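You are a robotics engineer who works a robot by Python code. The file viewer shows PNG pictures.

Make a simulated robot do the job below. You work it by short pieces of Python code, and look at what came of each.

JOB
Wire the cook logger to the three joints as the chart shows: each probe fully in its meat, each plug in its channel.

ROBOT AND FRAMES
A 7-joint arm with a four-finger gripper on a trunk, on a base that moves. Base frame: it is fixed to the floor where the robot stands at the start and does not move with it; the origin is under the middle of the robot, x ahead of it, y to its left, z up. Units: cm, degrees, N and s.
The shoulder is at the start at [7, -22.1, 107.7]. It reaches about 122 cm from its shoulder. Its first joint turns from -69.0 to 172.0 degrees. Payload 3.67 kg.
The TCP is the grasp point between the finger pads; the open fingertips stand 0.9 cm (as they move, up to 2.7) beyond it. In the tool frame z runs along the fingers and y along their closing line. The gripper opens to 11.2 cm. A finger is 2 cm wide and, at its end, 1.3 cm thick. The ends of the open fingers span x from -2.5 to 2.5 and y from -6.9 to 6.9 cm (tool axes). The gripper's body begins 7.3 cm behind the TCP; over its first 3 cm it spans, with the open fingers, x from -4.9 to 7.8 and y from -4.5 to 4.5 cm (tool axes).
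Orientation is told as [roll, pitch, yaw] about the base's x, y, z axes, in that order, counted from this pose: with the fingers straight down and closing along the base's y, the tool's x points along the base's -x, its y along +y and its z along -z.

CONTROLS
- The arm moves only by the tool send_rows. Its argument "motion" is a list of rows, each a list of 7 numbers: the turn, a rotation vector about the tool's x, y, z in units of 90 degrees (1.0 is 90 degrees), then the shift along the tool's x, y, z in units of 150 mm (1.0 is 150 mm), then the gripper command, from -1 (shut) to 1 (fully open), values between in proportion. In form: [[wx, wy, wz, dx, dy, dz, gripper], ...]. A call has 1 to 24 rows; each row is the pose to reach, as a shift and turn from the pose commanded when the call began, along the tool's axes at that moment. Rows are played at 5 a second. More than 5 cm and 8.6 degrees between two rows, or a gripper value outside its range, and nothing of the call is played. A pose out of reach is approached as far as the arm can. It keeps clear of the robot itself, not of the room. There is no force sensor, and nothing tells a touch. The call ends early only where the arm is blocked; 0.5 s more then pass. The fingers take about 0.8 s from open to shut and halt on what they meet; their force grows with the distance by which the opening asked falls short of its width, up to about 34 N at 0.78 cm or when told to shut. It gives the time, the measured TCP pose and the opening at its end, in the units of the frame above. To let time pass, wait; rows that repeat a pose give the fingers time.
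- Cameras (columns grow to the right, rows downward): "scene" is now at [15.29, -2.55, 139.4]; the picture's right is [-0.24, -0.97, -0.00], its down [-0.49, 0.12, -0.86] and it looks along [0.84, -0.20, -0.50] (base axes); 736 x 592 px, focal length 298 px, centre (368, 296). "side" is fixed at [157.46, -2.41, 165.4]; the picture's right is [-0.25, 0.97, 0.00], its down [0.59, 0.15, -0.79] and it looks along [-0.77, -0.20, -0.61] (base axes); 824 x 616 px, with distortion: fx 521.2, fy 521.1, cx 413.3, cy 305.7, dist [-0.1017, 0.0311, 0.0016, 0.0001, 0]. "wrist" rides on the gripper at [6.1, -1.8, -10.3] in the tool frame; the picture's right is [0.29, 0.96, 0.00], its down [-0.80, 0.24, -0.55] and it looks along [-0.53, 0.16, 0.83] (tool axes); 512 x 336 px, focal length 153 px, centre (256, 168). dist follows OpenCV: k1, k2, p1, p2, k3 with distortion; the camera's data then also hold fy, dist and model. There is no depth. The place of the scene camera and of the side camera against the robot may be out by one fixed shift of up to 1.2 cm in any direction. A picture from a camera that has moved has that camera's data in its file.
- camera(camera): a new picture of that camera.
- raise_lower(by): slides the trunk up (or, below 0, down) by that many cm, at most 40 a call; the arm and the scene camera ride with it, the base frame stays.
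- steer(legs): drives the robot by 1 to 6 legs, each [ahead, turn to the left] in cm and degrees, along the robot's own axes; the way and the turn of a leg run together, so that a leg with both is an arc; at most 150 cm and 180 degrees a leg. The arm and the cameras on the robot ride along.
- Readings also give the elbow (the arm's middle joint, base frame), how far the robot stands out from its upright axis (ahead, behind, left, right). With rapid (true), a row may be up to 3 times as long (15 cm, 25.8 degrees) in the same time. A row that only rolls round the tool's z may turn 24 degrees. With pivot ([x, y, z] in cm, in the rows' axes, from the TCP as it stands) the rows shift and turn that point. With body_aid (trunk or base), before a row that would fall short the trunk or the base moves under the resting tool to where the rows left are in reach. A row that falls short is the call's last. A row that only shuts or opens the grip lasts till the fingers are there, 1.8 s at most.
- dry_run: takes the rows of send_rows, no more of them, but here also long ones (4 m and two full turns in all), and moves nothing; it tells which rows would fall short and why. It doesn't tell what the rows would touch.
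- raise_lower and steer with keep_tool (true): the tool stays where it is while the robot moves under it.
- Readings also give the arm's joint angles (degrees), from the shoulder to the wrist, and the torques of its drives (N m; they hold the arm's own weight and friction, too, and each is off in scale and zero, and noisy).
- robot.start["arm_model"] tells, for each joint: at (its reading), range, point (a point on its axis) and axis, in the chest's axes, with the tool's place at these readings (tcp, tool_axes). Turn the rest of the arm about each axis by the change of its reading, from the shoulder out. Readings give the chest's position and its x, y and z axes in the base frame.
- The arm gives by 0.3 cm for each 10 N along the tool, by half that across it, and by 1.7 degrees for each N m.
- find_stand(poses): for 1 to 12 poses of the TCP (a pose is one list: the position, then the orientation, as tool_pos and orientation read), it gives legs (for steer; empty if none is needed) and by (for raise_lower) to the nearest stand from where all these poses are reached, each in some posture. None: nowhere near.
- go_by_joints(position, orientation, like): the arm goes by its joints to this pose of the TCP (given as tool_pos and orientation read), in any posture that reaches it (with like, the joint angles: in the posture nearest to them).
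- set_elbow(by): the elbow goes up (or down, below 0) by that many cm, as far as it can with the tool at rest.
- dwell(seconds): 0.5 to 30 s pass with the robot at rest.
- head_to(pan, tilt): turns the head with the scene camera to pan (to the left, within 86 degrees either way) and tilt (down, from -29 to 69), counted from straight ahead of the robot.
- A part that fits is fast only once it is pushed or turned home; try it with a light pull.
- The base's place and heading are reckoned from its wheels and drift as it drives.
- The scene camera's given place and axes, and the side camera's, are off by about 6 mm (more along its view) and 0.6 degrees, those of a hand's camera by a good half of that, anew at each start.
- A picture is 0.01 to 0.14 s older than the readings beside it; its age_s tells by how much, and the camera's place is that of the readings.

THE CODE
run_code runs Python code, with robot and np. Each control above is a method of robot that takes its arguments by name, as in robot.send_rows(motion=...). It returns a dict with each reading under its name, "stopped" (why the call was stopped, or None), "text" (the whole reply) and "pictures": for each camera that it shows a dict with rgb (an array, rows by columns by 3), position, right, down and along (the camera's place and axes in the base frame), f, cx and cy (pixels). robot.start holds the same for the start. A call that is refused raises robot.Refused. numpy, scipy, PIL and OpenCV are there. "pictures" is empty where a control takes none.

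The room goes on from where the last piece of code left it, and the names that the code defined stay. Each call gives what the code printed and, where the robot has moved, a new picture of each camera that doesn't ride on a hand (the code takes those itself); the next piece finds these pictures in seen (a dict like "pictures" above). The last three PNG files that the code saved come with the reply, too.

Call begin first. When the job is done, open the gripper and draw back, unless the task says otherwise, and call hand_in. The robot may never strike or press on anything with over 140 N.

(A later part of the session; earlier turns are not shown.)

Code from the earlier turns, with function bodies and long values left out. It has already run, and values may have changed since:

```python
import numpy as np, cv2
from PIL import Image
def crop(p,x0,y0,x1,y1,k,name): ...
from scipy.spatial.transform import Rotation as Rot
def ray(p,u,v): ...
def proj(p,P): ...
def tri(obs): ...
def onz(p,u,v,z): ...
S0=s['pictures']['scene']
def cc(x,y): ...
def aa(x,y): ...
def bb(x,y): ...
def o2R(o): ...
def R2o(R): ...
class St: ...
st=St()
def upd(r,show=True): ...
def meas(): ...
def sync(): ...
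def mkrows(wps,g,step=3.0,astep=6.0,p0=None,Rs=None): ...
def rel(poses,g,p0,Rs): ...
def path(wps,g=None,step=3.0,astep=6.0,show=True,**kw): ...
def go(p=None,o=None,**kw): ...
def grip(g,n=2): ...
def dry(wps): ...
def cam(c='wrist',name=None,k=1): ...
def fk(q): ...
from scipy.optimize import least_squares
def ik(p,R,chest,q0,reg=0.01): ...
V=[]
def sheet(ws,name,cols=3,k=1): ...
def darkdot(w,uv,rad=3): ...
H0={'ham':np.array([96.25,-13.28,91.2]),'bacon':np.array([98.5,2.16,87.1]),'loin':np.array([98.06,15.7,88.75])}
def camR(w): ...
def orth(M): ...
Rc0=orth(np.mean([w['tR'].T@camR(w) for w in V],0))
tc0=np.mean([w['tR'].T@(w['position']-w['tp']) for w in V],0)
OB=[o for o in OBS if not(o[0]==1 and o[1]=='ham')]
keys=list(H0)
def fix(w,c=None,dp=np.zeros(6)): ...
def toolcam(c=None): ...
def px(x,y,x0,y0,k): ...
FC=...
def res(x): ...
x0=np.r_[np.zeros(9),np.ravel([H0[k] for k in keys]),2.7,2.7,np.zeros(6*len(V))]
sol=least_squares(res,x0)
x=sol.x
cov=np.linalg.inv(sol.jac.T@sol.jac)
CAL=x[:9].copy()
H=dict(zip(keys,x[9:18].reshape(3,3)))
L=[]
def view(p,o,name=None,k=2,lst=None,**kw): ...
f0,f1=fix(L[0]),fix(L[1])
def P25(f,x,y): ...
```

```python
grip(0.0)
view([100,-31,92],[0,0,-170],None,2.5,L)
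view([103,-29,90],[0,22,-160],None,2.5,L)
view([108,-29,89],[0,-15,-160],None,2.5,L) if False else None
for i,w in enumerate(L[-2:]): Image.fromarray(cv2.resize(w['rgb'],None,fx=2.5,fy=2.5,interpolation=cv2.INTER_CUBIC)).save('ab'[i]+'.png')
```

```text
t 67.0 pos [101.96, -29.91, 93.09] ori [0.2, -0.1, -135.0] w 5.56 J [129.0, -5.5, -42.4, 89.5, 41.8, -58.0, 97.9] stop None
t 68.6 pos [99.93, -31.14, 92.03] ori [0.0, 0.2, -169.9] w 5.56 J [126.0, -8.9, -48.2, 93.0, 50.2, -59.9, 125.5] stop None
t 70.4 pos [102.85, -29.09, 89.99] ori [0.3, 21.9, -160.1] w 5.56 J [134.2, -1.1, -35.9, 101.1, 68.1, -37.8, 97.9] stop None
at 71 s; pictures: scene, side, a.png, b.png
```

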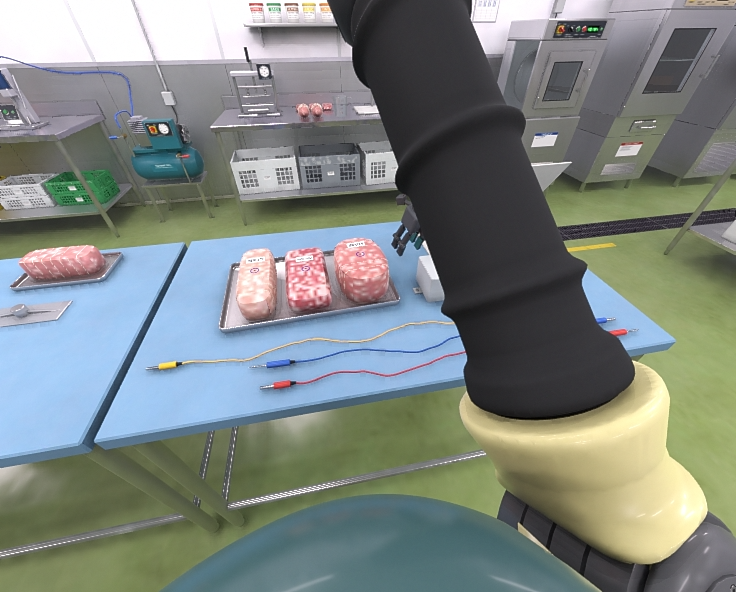

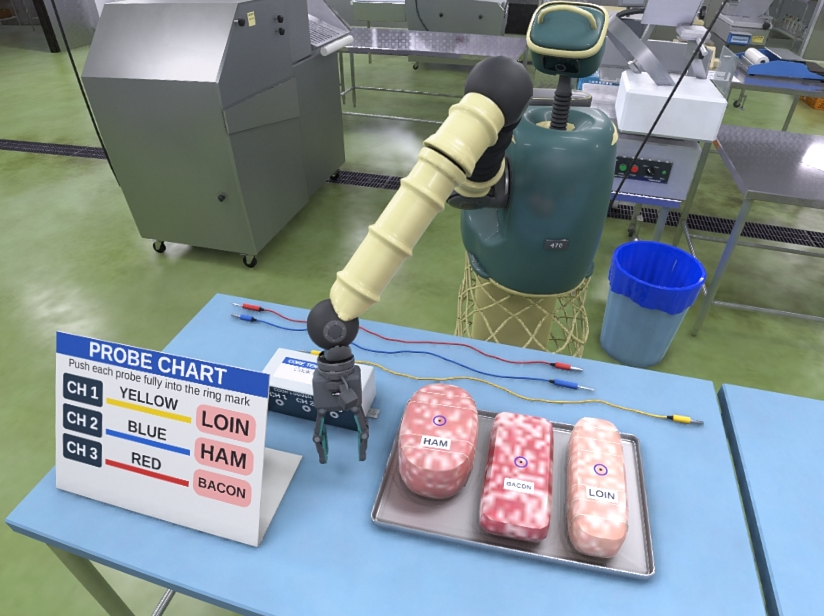

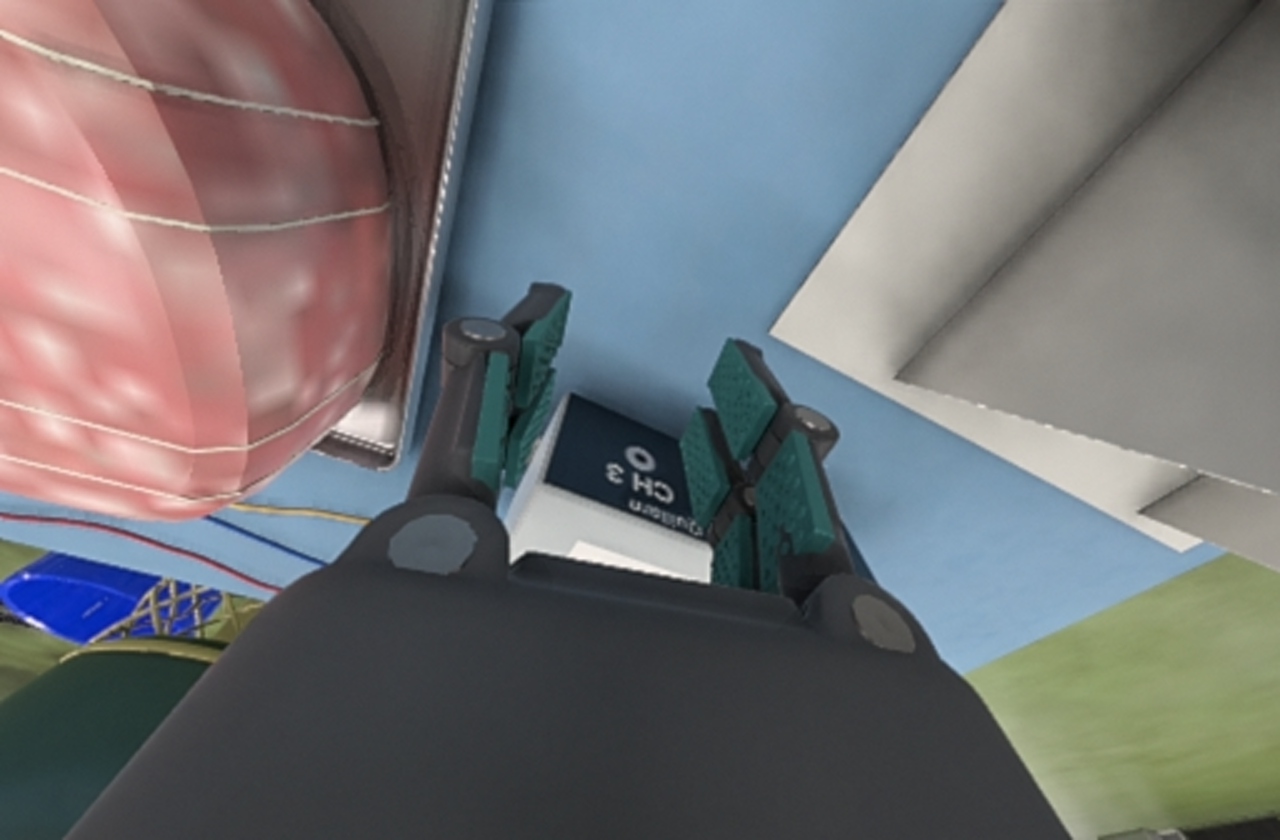

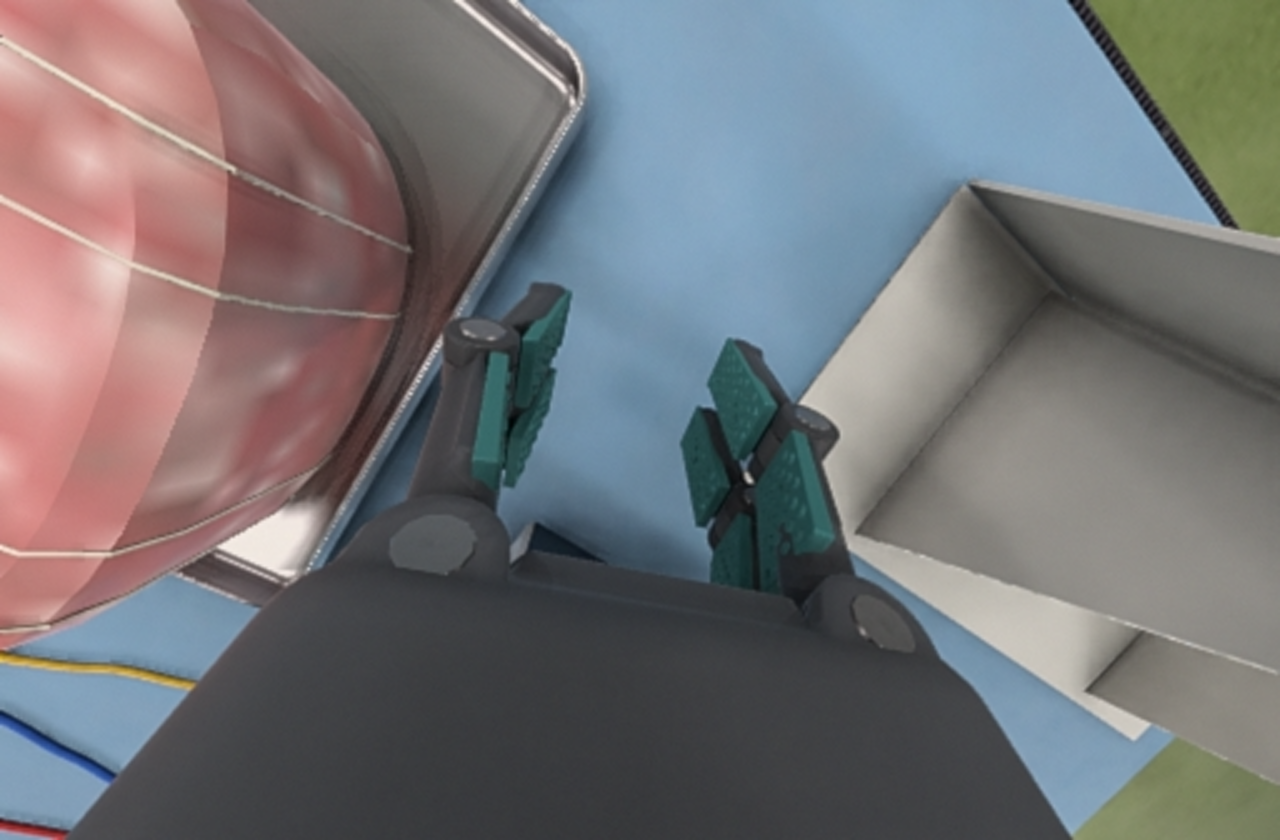

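```python
L.pop()
view([100,-30,92],[0,-25,-150],None,2.5,L)
view([99,-31,90],[0,-35,-125],None,2.5,L)
view([99.5,-34,92],[0,-15,-120],None,2.5,L)
sheet([w['rgb'][60:250,130:380] for w in L[-3:]+[L[3]]],'a.png',2,3)
```

```text
t 72.6 pos [99.74, -30.07, 91.93] ori [0.4, -24.9, -150.4] w 5.56 J [117.4, -11.0, -51.5, 79.9, 31.3, -77.8, 120.6] stop None
t 74.4 pos [99.13, -31.06, 90.15] ori [0.4, -34.9, -125.2] w 5.56 J [115.7, -15.7, -50.4, 83.7, 20.5, -67.8, 104.2] stop None
t 76.0 pos [99.41, -33.85, 92.06] ori [0.2, -15.2, -120.4] w 5.56 J [126.5, -7.4, -43.9, 89.7, 28.1, -57.2, 91.0] stop None
at 77 s; pictures: scene, side, a.png
```

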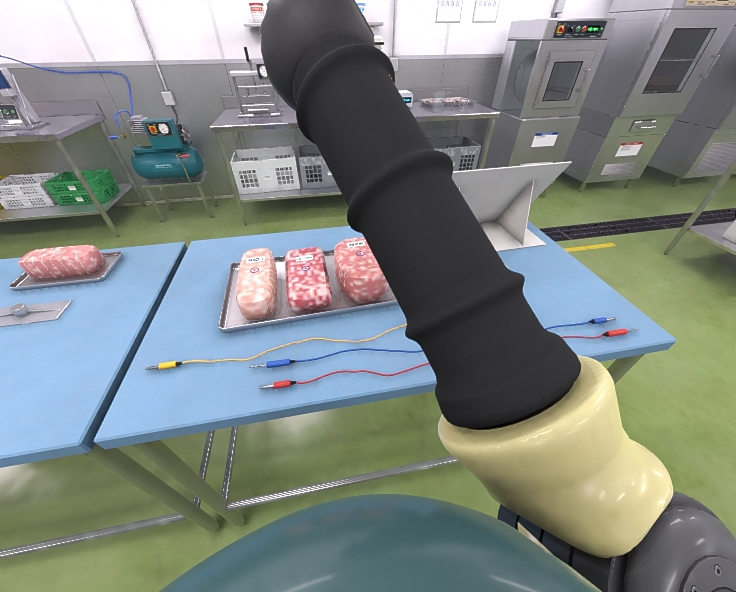

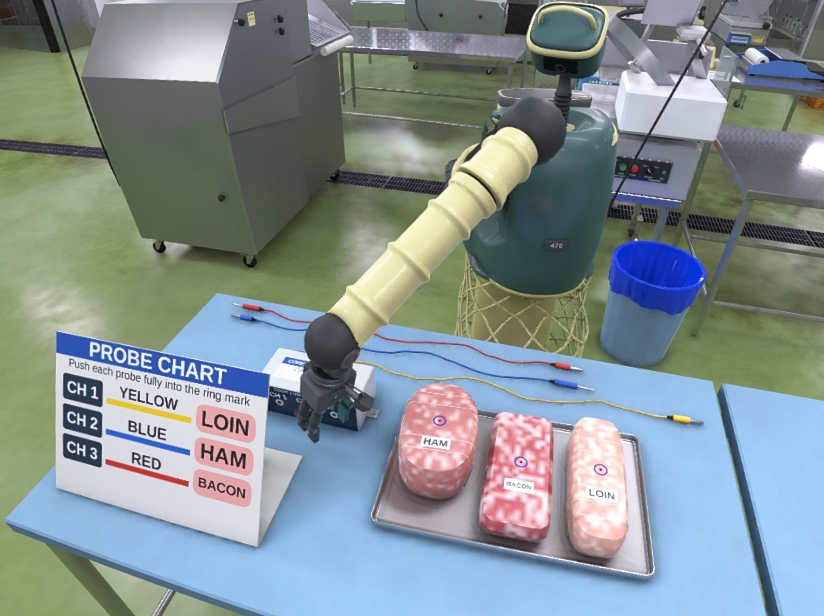

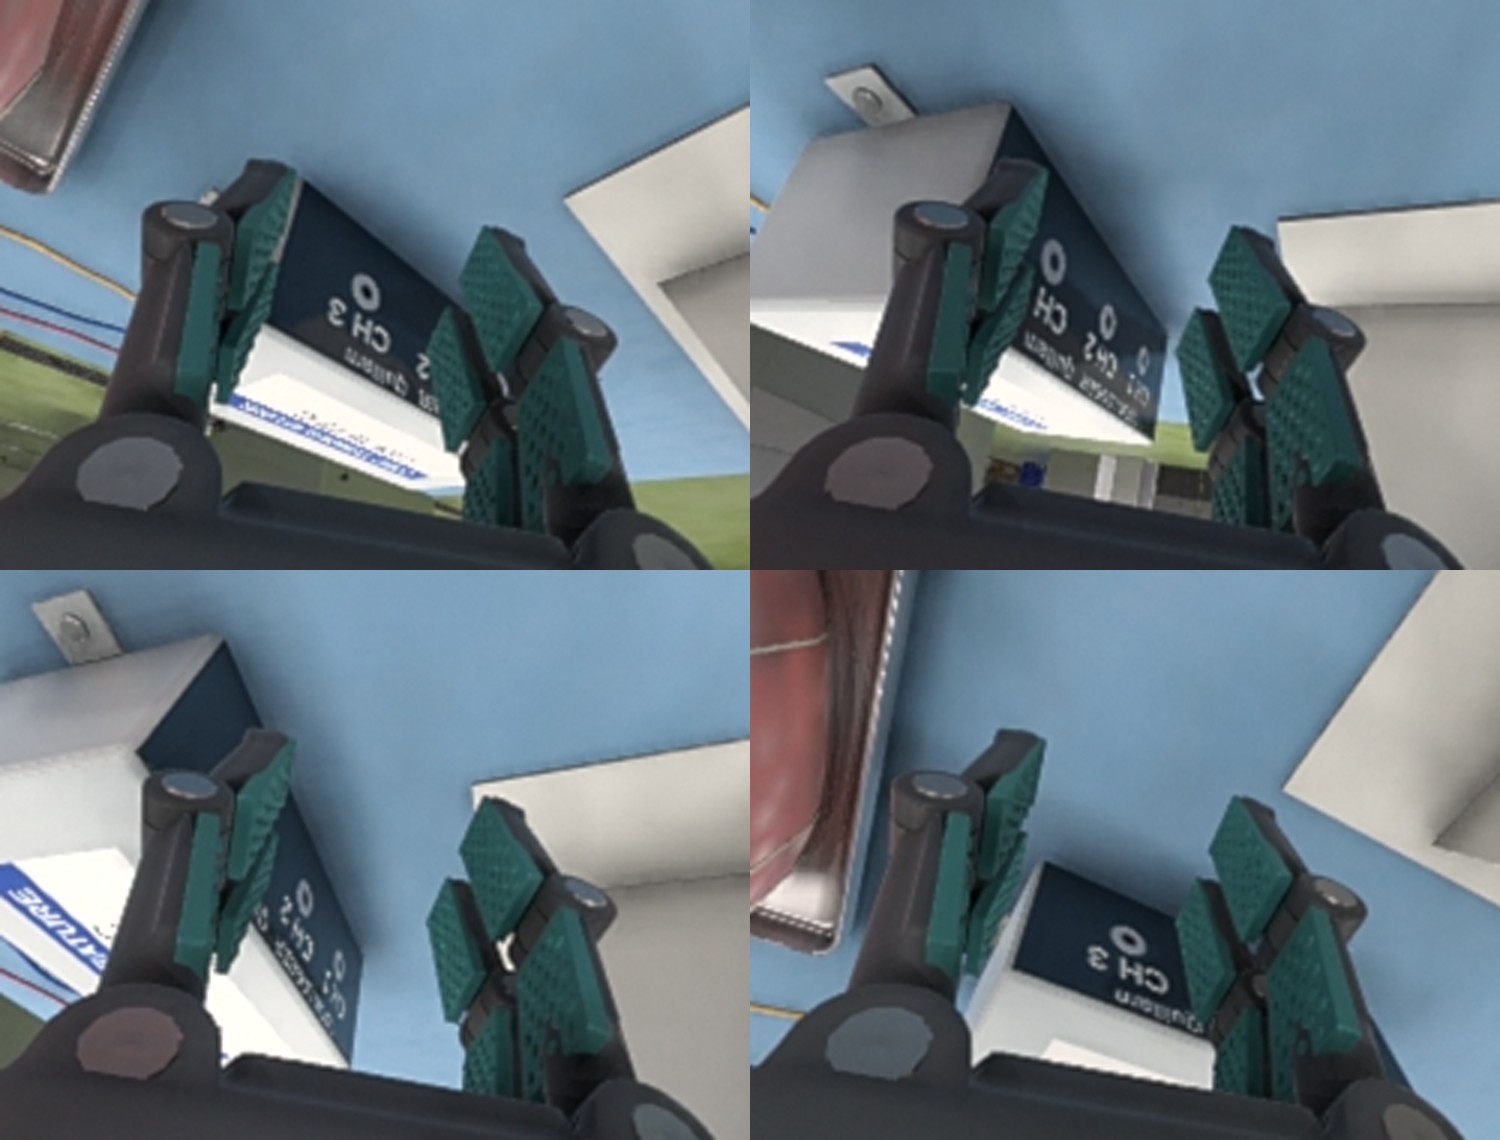

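```python
go([97,-31,99],[0,0,-90],step=4,astep=8)
go([95,-33,100],[0,0,0],step=4,astep=8)
grip(-1)
view([99.5,-38,99],[0,0,0],None,2.5,L)
go([97,-37,97],[0,0,90],step=4,astep=8)
view([100,-38,92],[0,0,90],None,2.5,L)
view([100,-42.5,90],[0,0,90],None,2.5,L)
view([99.5,-35,90],[0,0,100],None,2.5,L)
sheet([w['rgb'][0:250,130:450] for w in L[-4:]],'a.png',2,2.5)
```

```text
t 78.0 pos [96.89, -31.2, 99.02] ori [0.1, -0.4, -90.4] w 5.56 J [142.0, -0.3, -34.3, 96.4, 25.4, -53.4, 61.5] stop None
t 80.9 pos [95.04, -33.08, 100.03] ori [-0.2, 0.1, 0.0] w 5.56 J [152.6, 16.8, -19.4, 98.5, -6.9, -50.3, -5.4] stop None
t 81.8 pos [95.02, -33.04, 100.03] ori [-0.1, 0.1, 0.0] w 0.0 J [152.6, 16.8, -19.3, 98.5, -6.9, -50.3, -5.4] stop None
t 82.7 pos [99.46, -38.29, 98.97] ori [0.0, 0.2, 0.0] w 0.0 J [148.0, 21.1, -20.0, 89.6, -7.7, -53.5, -8.5] stop None
t 86.0 pos [97.07, -37.11, 97.1] ori [0.1, 0.4, 89.7] w 0.0 J [153.6, 36.7, -5.5, 95.0, -36.4, -56.3, -76.3] stop None
t 86.9 pos [99.97, -38.11, 92.01] ori [0.3, 0.2, 89.8] w 0.0 J [146.7, 38.3, -3.2, 90.5, -37.0, -54.6, -77.4] stop None
t 88.2 pos [99.76, -42.71, 90.12] ori [0.0, 0.2, 89.9] w 0.0 J [146.6, 41.3, -5.2, 88.8, -38.2, -54.1, -80.5] stop None
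t 89.7 pos [99.42, -35.24, 89.85] ori [-0.1, 0.1, 100.0] w 0.0 J [145.1, 38.2, -0.8, 92.8, -39.2, -52.4, -83.6] stop None
at 90 s; pictures: scene, side, a.png
```

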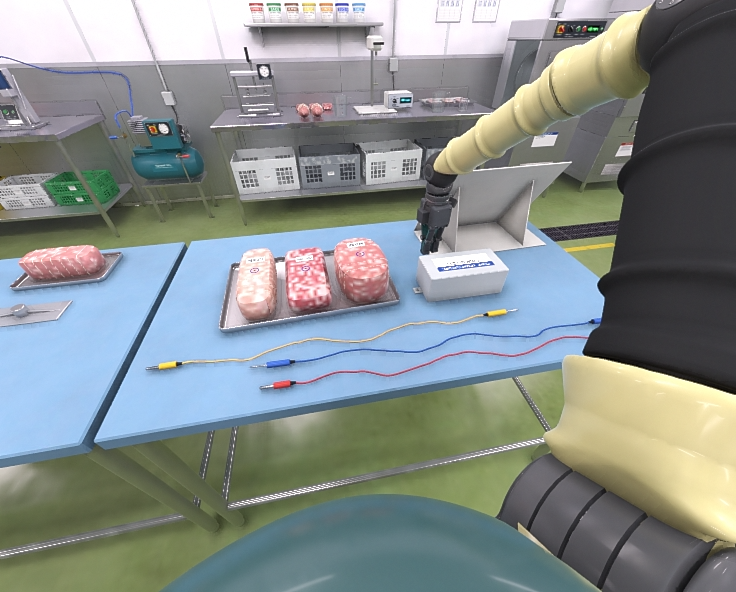

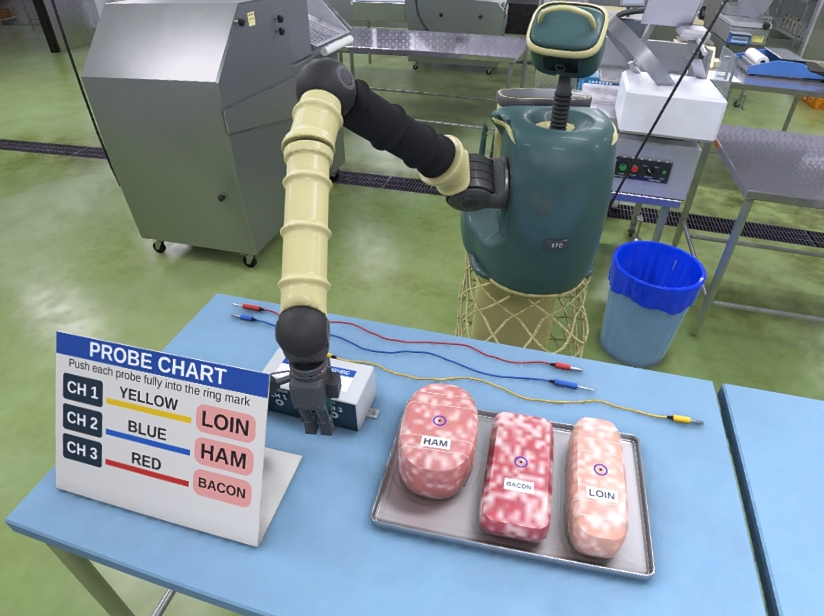

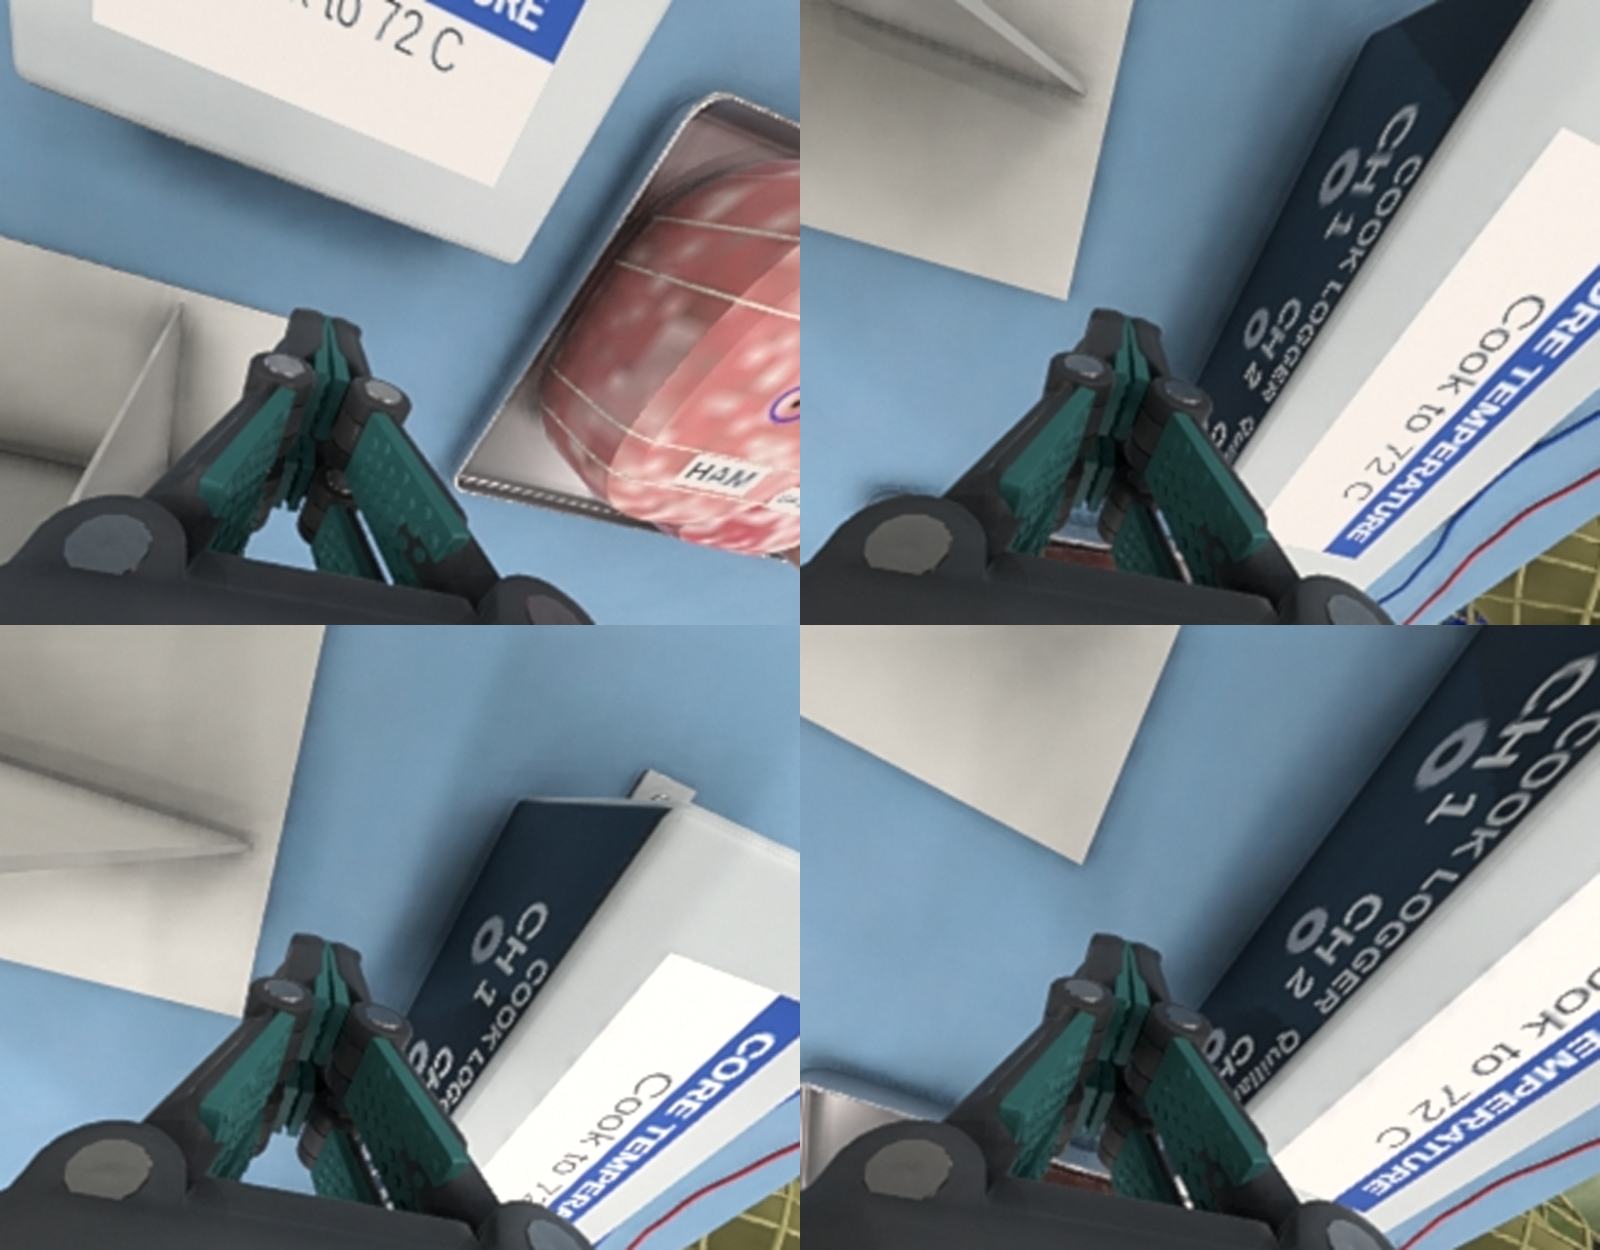

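```python
print(len(L))
# L: 0,1,2,3(-170),4,5,6,7(top),8,9,10
SO={3:[(0,px(567,481,0,0,2.5)),(2,px(551,460,0,0,2.5)),(3,px(640,459,0,0,2.5)),(4,px(366,293,130,60,3)),(5,px(1053-750,261,130,60,3))],
2:[(0,px(603,525,0,0,2.5)),(2,px(603,521,0,0,2.5)),(5,px(1107-750,322,130,60,3)),(6,px(305,898-570,130,60,3)),(8,px(1257-800,328,130,0,2.5)),(10,px(1306-800,931-625,130,0,2.5))],
1:[(5,px(1143-750,360,130,60,3)),(6,px(339,965-570,130,60,3)),(8,px(1339-800,176,130,0,2.5)),(9,px(487,940-625,130,0,2.5)),(10,px(1452-800,755-625,130,0,2.5))]}
SK={}
for k,o in SO.items():
    SK[k],e=tri([(fix(L[i]),*uv) for i,uv in o]);print(k,SK[k],e)
def rect(f,C,ax1,ax2,half=1.5,n=120):
    t=(np.arange(n)-(n-1)/2)*2*half/n
    P=C+t[None,:,None]*np.array(ax1)+t[:,None,None]*np.array(ax2)
    uv=proj(f,P.reshape(-1,3)).reshape(n,n,2).astype(np.float32)
    return cv2.remap(f['rgb'],uv[...,0],uv[...,1],cv2.INTER_CUBIC)
tiles=[];SO2={}
n=120;t=(np.arange(n)-(n-1)/2)*3/n;rr=np.hypot(*np.meshgrid(t,t))
ringT=cv2.GaussianBlur(((rr>.3)&(rr<.7)).astype(np.float32),(0,0),3)[24:96,24:96]
for k,o in SO.items():
    SO2[k]=[]
    for i,_ in o:
        f=fix(L[i]);im=rect(f,SK[k],[0,1,0],[0,0,-1])
        m=cv2.matchTemplate(im[...,0].astype(np.float32),ringT,cv2.TM_CCOEFF_NORMED);_,sc,_,loc=cv2.minMaxLoc(m)
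        d=(np.array(loc)-24)*3/n;P=SK[k]+[0,d[0],-d[1]];SO2[k].append((i,proj(f,P)));print(k,i,d,round(sc,2))
        im=cv2.resize(im,None,fx=2,fy=2);cv2.circle(im,(int(120+d[0]*80),int(120+d[1]*80)),2,(0,255,0),-1);tiles.append(im)
    if len(o)<6: tiles.append(np.zeros_like(im))
    SK[k],e=tri([(fix(L[i]),*uv) for i,uv in SO2[k]]);print(k,SK[k],e)
sheet(tiles,'a.png',6)
Image.fromarray(rect(fix(L[7]),np.array([92,-40,90.3]),[0,1,0],[1,0,0],15,900)).save('b.png')
```

```text
11
3 [ 93.81 -34.6   85.96] [0.05 0.06 0.06 0.03 0.01]
2 [ 93.73 -40.62  86.  ] [0.13 0.04 0.08 0.09 0.04 0.09]
1 [ 93.64 -46.59  86.03] [0.06 0.04 0.1  0.1  0.02]
3 0 [ 0.03 -0.1 ] 0.63
3 2 [-0.1   0.05] 0.49
3 3 [0.   0.17] 0.47
3 4 [0.  0.1] 0.49
3 5 [-0.1  -0.05] 0.53
3 [ 93.92 -34.54  86.06] [0.09 0.06 0.08 0.09 0.05]
2 0 [ 0.12 -0.23] 0.61
2 2 [ 0.   -0.07] 0.54
2 5 [ 0.1  -0.12] 0.55
2 6 [-0.15  0.1 ] 0.5
2 8 [0.1  0.23] 0.4
2 10 [0.  0.3] 0.43
2 [ 93.79 -40.59  86.07] [0.13 0.05 0.09 0.04 0.08 0.15]
1 5 [ 0.2 -0.1] 0.6
1 6 [-0.07  0.03] 0.61
1 8 [-0.07  0.17] 0.46
1 9 [0.12 0.15] 0.42
1 10 [-0.05  0.23] 0.5
1 [ 93.7  -46.56  86.05] [0.12 0.03 0.09 0.07 0.08]
at 90 s; pictures: a.png, b.png
```

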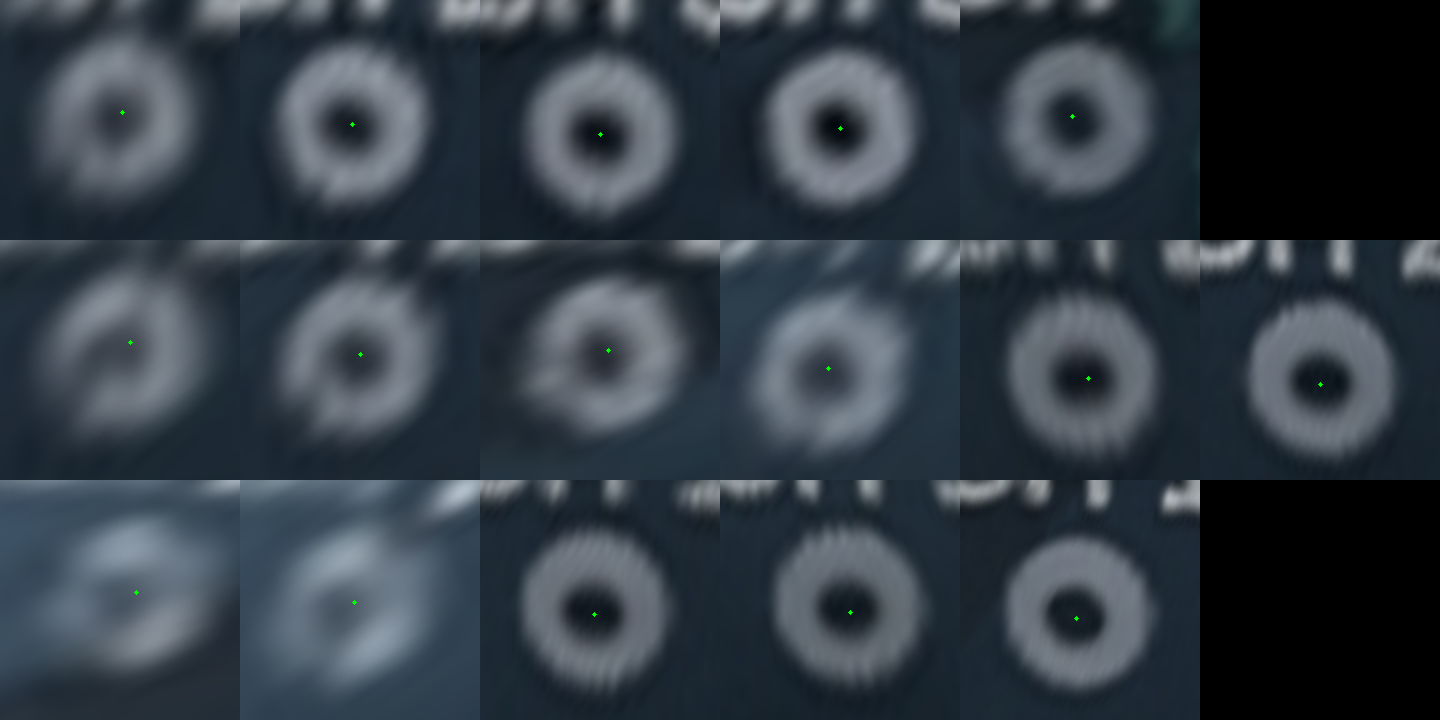

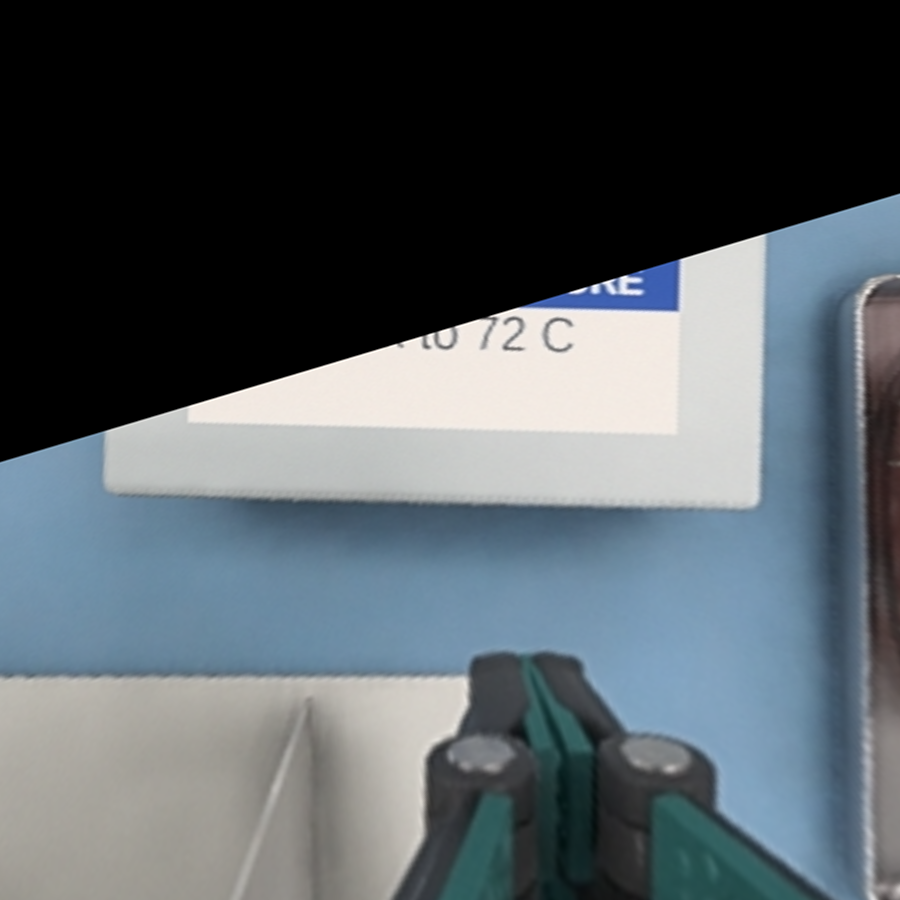

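```python
ringT=cv2.GaussianBlur(((rr>.37)&(rr<.9)).astype(np.float32),(0,0),3)[16:104,16:104]
for k,o in SO.items():
    SO2[k]=[]
    for i,_ in o:
        f=fix(L[i]);im=rect(f,SK[k],[0,1,0],[0,0,-1])
        m=cv2.matchTemplate(im[...,0].astype(np.float32),ringT,cv2.TM_CCOEFF_NORMED);_,sc,_,loc=cv2.minMaxLoc(m)
        d=(np.array(loc)-16)*3/n;P=SK[k]+[0,d[0],-d[1]];SO2[k].append((i,proj(f,P)))
    SK[k],e=tri([(fix(L[i]),*uv) for i,uv in SO2[k]]);print(k,SK[k],e)
def res(x):
    c=x[:9];P=dict(zip(keys,x[9:18].reshape(3,3)));S=x[20:25];dp=x[25:].reshape(-1,6)
    r=[(proj(fix(V[i],c,dp[i]),P[k])-d)/0.2 for i,k,d in OB]
    r2=[(proj(toolcam(c),[a,b,x[18+j]])-px(*uv,170,80,6))/0.7 for uv,a,b,j in FC]
    ax=np.array([np.sin(np.radians(S[3])),np.cos(np.radians(S[3])),0])
    r3=[(proj(fix(L[i],c,dp[len(V)+i]),S[:3]+ax*S[4]*(k-2))-uv)/0.25 for k,o in SO2.items() for i,uv in o]
    return np.r_[np.ravel(r),np.ravel(r2),np.ravel(r3),(S[3]-1.3)/.2,c[:3]/.4,c[3:6]/.4,c[6]/.2,c[7:]/.2,(dp/np.array([.04]*3+[.08]*3)).ravel()]
x0=np.r_[CAL,np.ravel([H[k] for k in keys]),2.6,2.6,SK[2],1.3,6,np.zeros(6*(len(V)+len(L)))]
sol=least_squares(res,x0);x=sol.x;cov=np.linalg.inv(sol.jac.T@sol.jac);sg=np.sqrt(np.diag(cov))
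print('cal',x[:9],sg[:9]);print(x[9:18].reshape(3,3),x[18:25],sg[18:25],2*sol.cost)
CAL=x[:9].copy();H=dict(zip(keys,x[9:18].reshape(3,3)));S=x[20:25]
ax=np.array([np.sin(np.radians(S[3])),np.cos(np.radians(S[3])),0]);SK={k:S[:3]+ax*S[4]*(k-2) for k in (1,2,3)};LYAW=-S[3];print(SK)
go([99,-36,100],[0,0,90])
grip(0.0)
Y=[]
view([75,-44,98],[0,0,90],lst=Y)
view([75,-44,89],[0,0,90],lst=Y)
view([73,-50,89],[0,0,50],lst=Y)
view([75,-44,88],[0,30,90],lst=Y)
sheet([w['rgb'][0:250,130:380] for w in Y],'a.png',2,3)
```

```text
3 [ 93.91 -34.53  86.04] [0.08 0.07 0.08 0.08 0.03]
2 [ 93.77 -40.62  86.01] [0.1  0.05 0.07 0.05 0.06 0.1 ]
1 [ 93.69 -46.56  86.06] [0.1  0.01 0.09 0.06 0.06]
cal [ 0.28  0.11 -0.3   0.01  0.09  0.1   0.06 -0.09 -0.01] [0.05 0.04 0.05 0.12 0.09 0.07 0.19 0.18 0.19]
[[ 95.6  -13.13  92.44]
 [ 97.91   2.23  88.27]
 [ 97.66  15.72  89.96]] [  2.48   2.45  93.8  -40.56  86.03   1.31   6.  ] [0.1  0.1  0.03 0.03 0.05 0.13 0.02] 68.77665063072898
{1: array([ 93.67, -46.55,  86.03]), 2: array([ 93.8 , -40.56,  86.03]), 3: array([ 93.94, -34.56,  86.03])}
t 91.5 pos [99.01, -36.1, 100.0] ori [0.1, 0.0, 89.7] w 0.0 J [152.6, 35.6, -3.1, 90.9, -34.5, -60.2, -77.0] stop None
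t 92.4 pos [98.97, -36.09, 99.99] ori [-0.3, 0.0, 89.7] w 5.61 J [152.8, 35.6, -3.2, 91.2, -34.7, -59.7, -76.9] stop None
t 94.3 pos [75.2, -44.09, 97.99] ori [-0.2, 0.3, 89.7] w 5.61 J [169.6, 18.9, -36.4, 121.5, -13.9, -39.2, -103.6] stop None
t 95.9 pos [75.11, -44.05, 89.12] ori [0.0, 0.3, 89.8] w 5.61 J [160.9, 21.6, -36.3, 123.3, -10.9, -28.9, -106.5] stop None
t 97.8 pos [72.76, -50.01, 88.96] ori [-0.2, 0.3, 49.6] w 5.61 J [158.1, 19.8, -45.2, 121.9, 4.6, -29.0, -87.2] stop None
t 100.2 pos [74.81, -44.25, 87.96] ori [-0.1, 30.4, 89.7] w 5.61 J [140.4, -4.7, -39.2, 128.9, -11.2, -13.3, -92.1] stop None
at 101 s; pictures: scene, side, a.png
```

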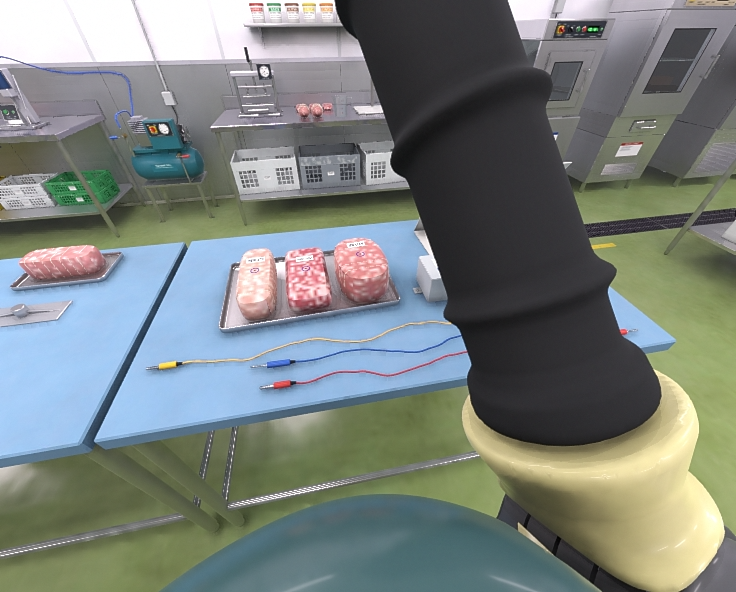

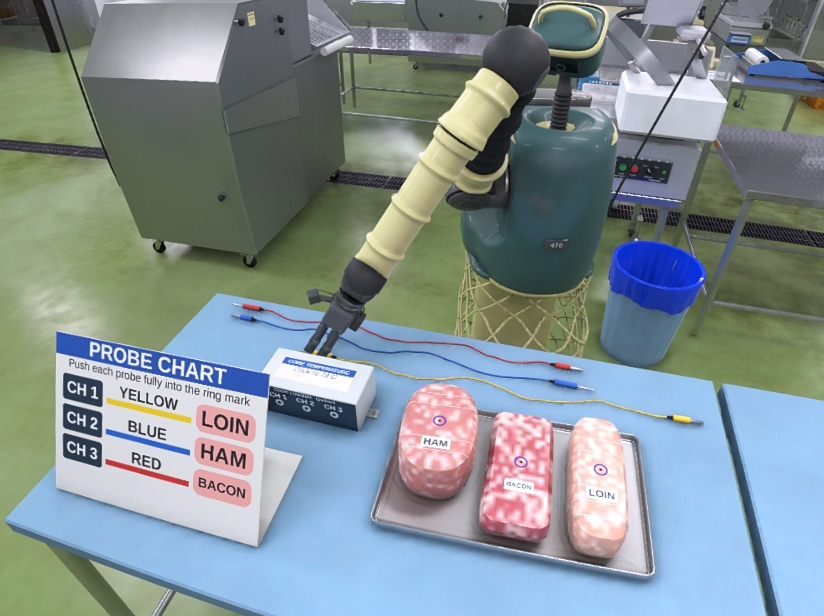

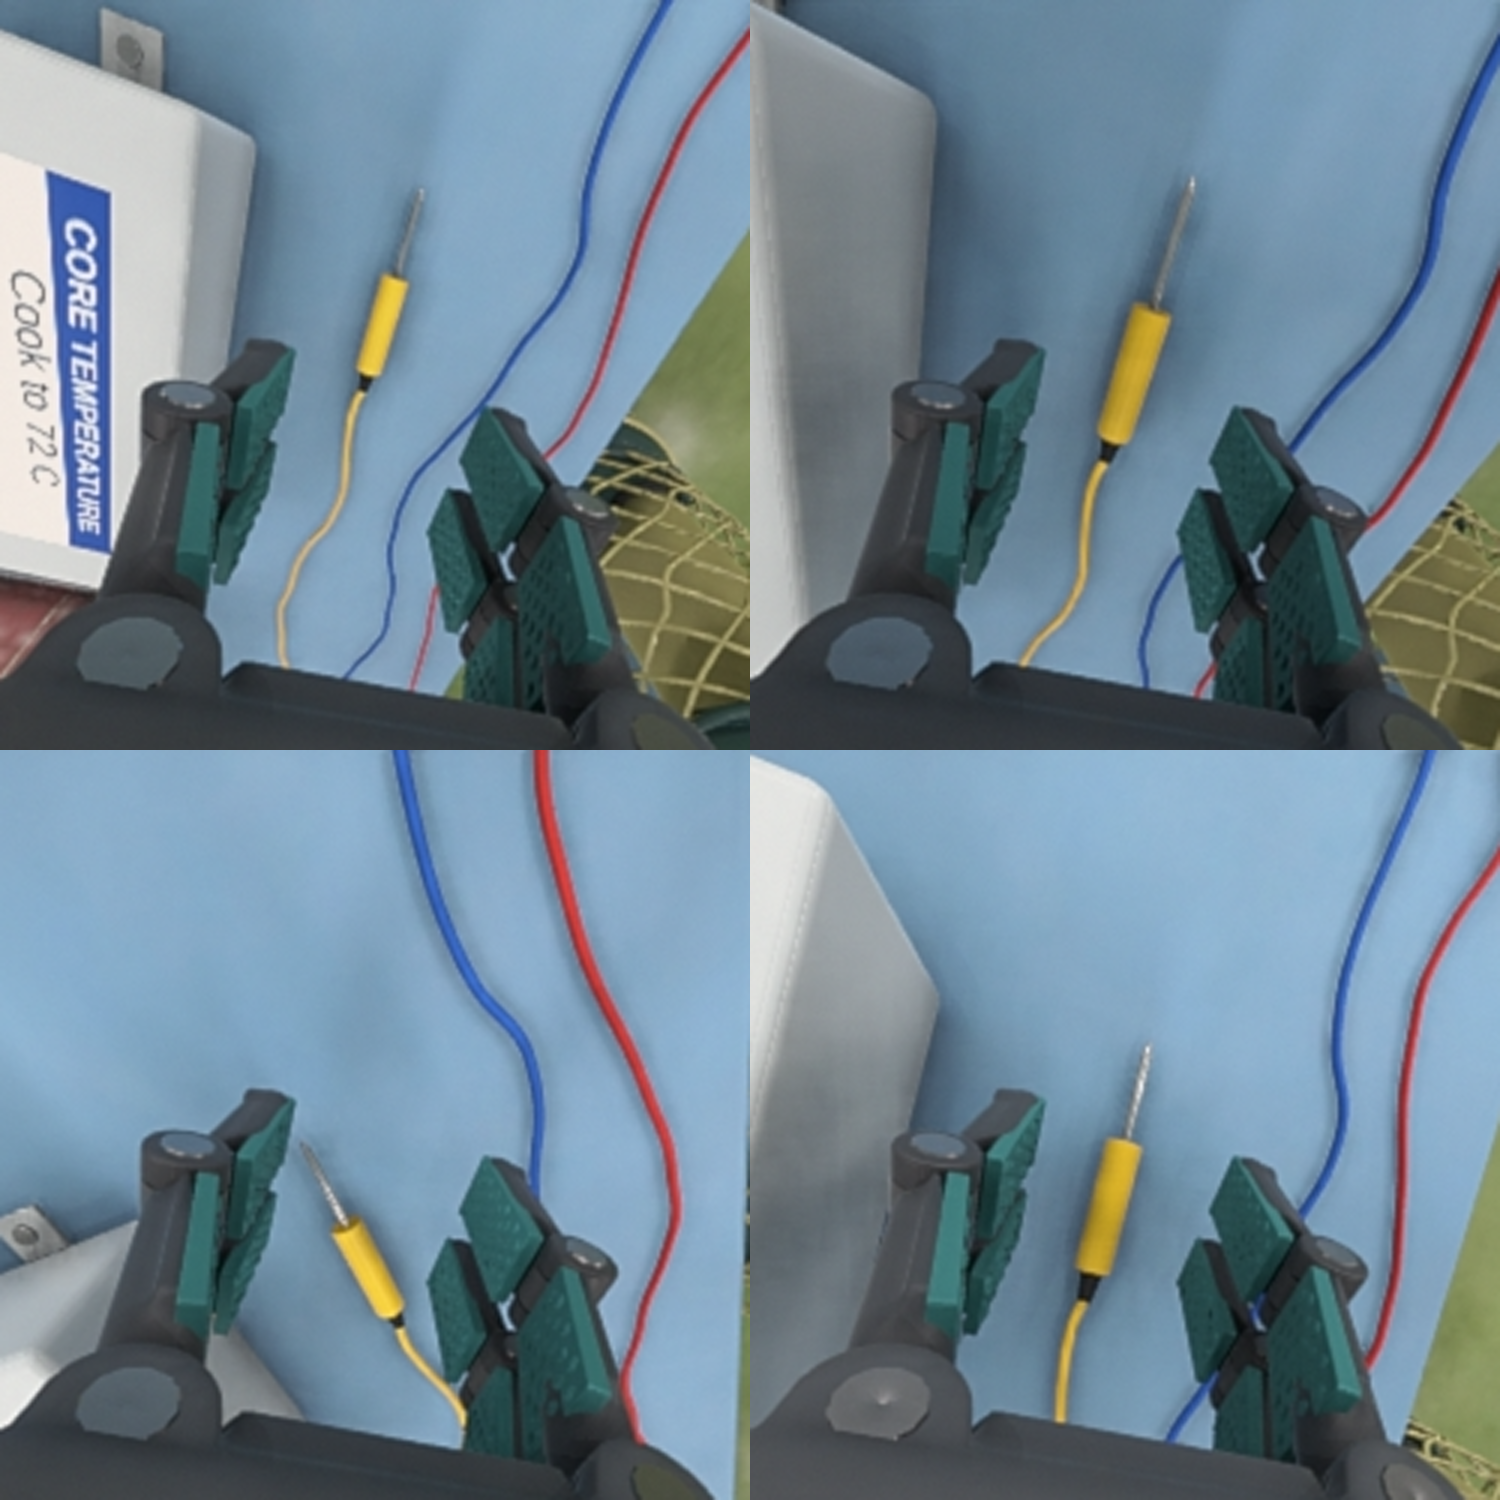

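```python
def chroma(im,col):
    im=im.astype(np.float32);r,g,b=im[...,0],im[...,1],im[...,2]
    if col=='y': return (r+g)/2-b
    if col=='r': return r-(g+b)/2
    if col=='b': return (b-r)/(b+r+20)*255
TH={'y':35,'r':25,'b':85}
def contour(f,col,P,K=4,R=60,th=None):
    uv=proj(f,P);u,v=int(uv[0]),int(uv[1]);x0,y0=max(0,u-R),max(0,v-R)
    sub=cv2.resize(f['rgb'][y0:v+R,x0:u+R],None,fx=K,fy=K,interpolation=cv2.INTER_CUBIC)
    m=(chroma(sub,col)>(TH[col] if th is None else th)).astype(np.uint8)
    m=cv2.morphologyEx(m,cv2.MORPH_OPEN,np.ones((3,3),np.uint8))
    mo=cv2.morphologyEx(m,cv2.MORPH_OPEN,cv2.getStructuringElement(cv2.MORPH_ELLIPSE,(5*K+1,)*2))
    nl,lab=cv2.connectedComponents(mo);ys,xs=np.nonzero(lab)
    j=np.argmin((xs-(u-x0)*K)**2+(ys-(v-y0)*K)**2);mo=(lab==lab[ys[j],xs[j]]).astype(np.uint8)
    m=m*cv2.dilate(mo,np.ones((2*K+1,)*2,np.uint8))
    c=max(cv2.findContours(m,cv2.RETR_EXTERNAL,cv2.CHAIN_APPROX_NONE)[0],key=len)[::3,0]
    return (c+.5)/K-.5+[x0,y0]
def axisv(yaw,pit): return np.array([np.cos(np.radians(yaw))*np.cos(np.radians(pit)),np.sin(np.radians(yaw))*np.cos(np.radians(pit)),np.sin(np.radians(pit))])
def cylpts(C,a,Ln,r,n=32):
    e1=np.cross(a,[0.01,0.02,1]);e1/=np.linalg.norm(e1);e2=np.cross(a,e1);t=np.arange(n)*2*np.pi/n
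    c=r*(np.cos(t)[:,None]*e1+np.sin(t)[:,None]*e2)
    return np.r_[C+a*Ln/2+c,C-a*Ln/2+c]
from scipy.spatial import ConvexHull
def sdist(uv,pts):
    eq=ConvexHull(uv).equations;return (pts@eq[:,:2].T+eq[:,2]).max(1)
def fitcyl(ws,col,C0,yaw0,L0=5.,r0=.75,name='a.png',fixLr=False,z0=None,th=None):
    fs=[fix(w) for w in ws];cs=[contour(f,col,C0,th=th) for f in fs]
    def res(x):
        P=cylpts(x[:3],axisv(x[3],x[4]),x[5],x[6])
        return np.r_[np.concatenate([sdist(proj(f,P),c)/np.sqrt(len(c))*6 for f,c in zip(fs,cs)]),x[4]/2,(x[5]-L0)*(30 if fixLr else .1),(x[6]-r0)*(30 if fixLr else .1),0 if z0 is None else (x[2]-z0)*10]
    so=least_squares(res,np.r_[C0,yaw0,0,L0,r0],loss='soft_l1',f_scale=.3);x=so.x
    tiles=[]
    for f,c in zip(fs,cs):
        uv=proj(f,x[:3]);M=np.array([[4,0,200-4*uv[0]],[0,4,200-4*uv[1]]]);t=cv2.warpAffine(f['rgb'],M,(400,400),flags=cv2.INTER_CUBIC)
        q=proj(f,cylpts(x[:3],axisv(x[3],x[4]),x[5],x[6]));q=q[ConvexHull(q).vertices]
        cv2.polylines(t,[np.round((q@M[:,:2].T+M[:,2])*16).astype(np.int32)],True,(0,255,0),1,cv2.LINE_AA,4)
        for p in c@M[:,:2].T+M[:,2]: cv2.circle(t,(int(round(p[0])),int(round(p[1]))),0,(255,0,255),-1)
        tiles.append(t)
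    if name: sheet(tiles,name,min(4,len(tiles)))
    print('cyl C',x[:3],'yaw,pit',x[3:5],'L,r',x[5:7],'rms',[round(float(np.sqrt(np.mean(sdist(proj(f,cylpts(x[:3],axisv(x[3],x[4]),x[5],x[6])),c)**2))),2) for f,c in zip(fs,cs)])
    return x
xy=fitcyl(Y,'y',np.array([75.1,-45.8,82.7]),-90)
tip=tri([(fix(Y[0]),*px(421,187,130,0,3)),(fix(Y[1]),*px(1193-750,174,130,0,3)),(fix(Y[2]),*px(302,1140-750,130,0,3)),(fix(Y[3]),*px(1149-750,1042-750,130,0,3))]);print(tip)
print(tri([(fix(Y[0]),*px(362,392,130,0,3)),(fix(Y[1]),*px(1105-750,462,130,0,3)),(fix(Y[2]),*px(400,1328-750,130,0,3)),(fix(Y[3]),*px(1085-750,1302-750,130,0,3))]))
print('bottom corner',tri([(fix(L[3]),*px(1046-750,861-570,130,60,3)),(fix(L[4]),*px(301,177,130,60,3)),(fix(L[5]),*px(1011-750,103,130,60,3)),(fix(L[6]),*px(222,636-570,130,60,3))]))
```

```text
cyl C [ 74.95 -45.2   82.76] yaw,pit [-90.39   1.38] L,r [4.98 0.69] rms [0.39, 0.48, 0.32, 0.38]
(array([ 74.92, -51.71,  82.61]), array([0.07, 0.07, 0.07, 0.04]))
(array([ 74.97, -41.55,  82.87]), array([0.08, 0.07, 0.02, 0.06]))
bottom corner (array([ 93.91, -29.8 ,  82.28]), array([0.11, 0.11, 0.07, 0.05]))
at 101 s; pictures: a.png
```

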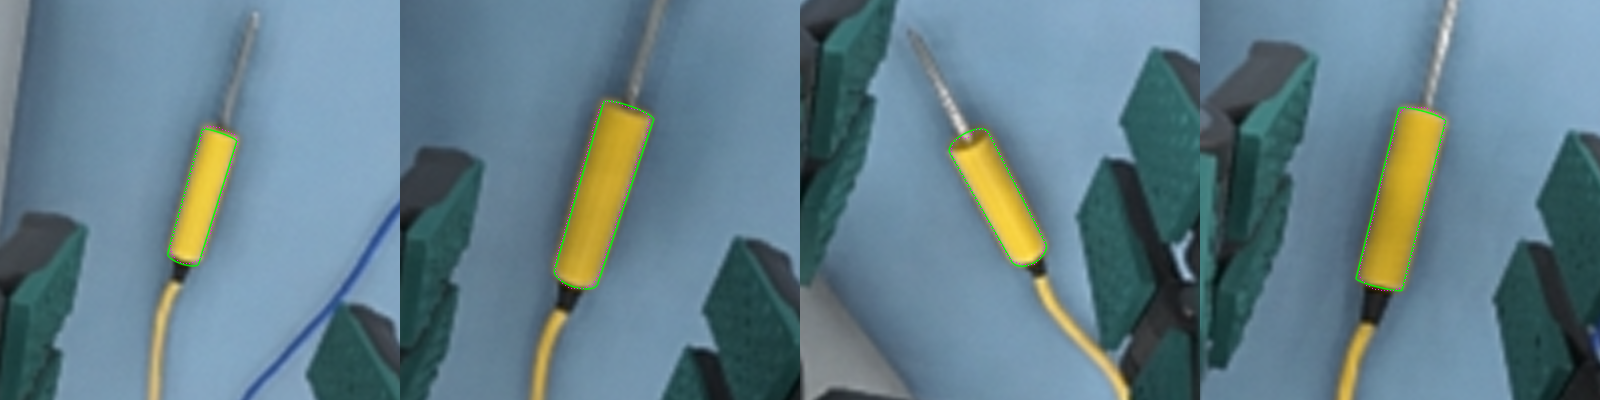

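```python
A=38.
def probe_pose(x,zt=85.8,ahead=1.25):
    n=axisv(x[3],0);p=x[:3]-n*ahead;p[2]=zt
    return p,[0,A,x[3]+180 if x[3]<0 else x[3]-180]
p,o=probe_pose(xy);print(p,o)
go(p+[0,0,2.5],o,g=-0.4)
go(p+[0,0,0.6],o,step=1)
for dz in (0.4,0.2,0.1,0,-0.1,-0.2,-0.3):
    go(p+[0,0,dz],o,show=False);r=robot.dwell(seconds=0.5);st.r=r
    print(dz,np.array(r['tool_pos'])-st.p,r['orientation'],r['joint torques'])
    if r['tool_pos'][2]-st.p[2]>0.18: break
go(p+[0,0,0.1],o)
w=cam();crop(w,170,60,350,230,5,'a.png')
```

```text
[ 74.96 -43.95  85.8 ] [0, 38.0, np.float64(89.60824091719921)]
t 101.5 pos [74.96, -44.08, 88.21] ori [-0.3, 38.1, 89.2] w 3.39 J [134.8, -12.1, -41.5, 129.6, -10.2, -11.9, -88.2] stop None
t 102.1 pos [74.9, -44.21, 86.53] ori [-0.3, 38.2, 89.0] w 3.39 J [132.6, -11.8, -41.3, 129.5, -9.9, -10.2, -87.2] stop None
0.4 [-0.03 -0.28 -0.02] [-0.3, 38.2, 89.0] [35.89, -3.83, -11.04, -4.7, -0.26, 0.05, -0.02]
0.2 [-0.1  -0.14 -0.01] [-0.3, 38.2, 89.0] [36.06, -2.86, -11.07, -4.82, -0.29, 0.12, -0.01]
0.1 [ 0.01 -0.22 -0.01] [-0.3, 38.2, 89.1] [34.97, -4.3, -11.43, -4.91, -0.23, -0.01, -0.07]
0 [-0.17 -0.1   0.09] [-0.3, 38.2, 89.1] [35.49, -3.29, -10.67, -4.63, -0.23, 0.13, -0.07]
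-0.1 [-0.07 -0.1  -0.11] [-0.2, 38.2, 89.1] [34.6, -3.53, -10.23, -4.59, -0.28, 0.17, 0.07]
-0.2 [-0.06 -0.1  -0.02] [-0.1, 38.2, 89.2] [33.91, -2.38, -9.82, -4.64, -0.14, 0.11, 0.02]
-0.3 [-0.1  -0.09  0.08] [-0.2, 38.3, 89.2] [32.88, -2.65, -8.12, -2.64, 0.04, -0.16, 0.01]
t 109.7 pos [74.79, -44.16, 86.03] ori [-0.3, 38.3, 89.1] w 3.41 J [132.0, -11.7, -41.1, 129.4, -9.9, -9.8, -86.8] stop None
at 110 s; pictures: scene, side, a.png
```

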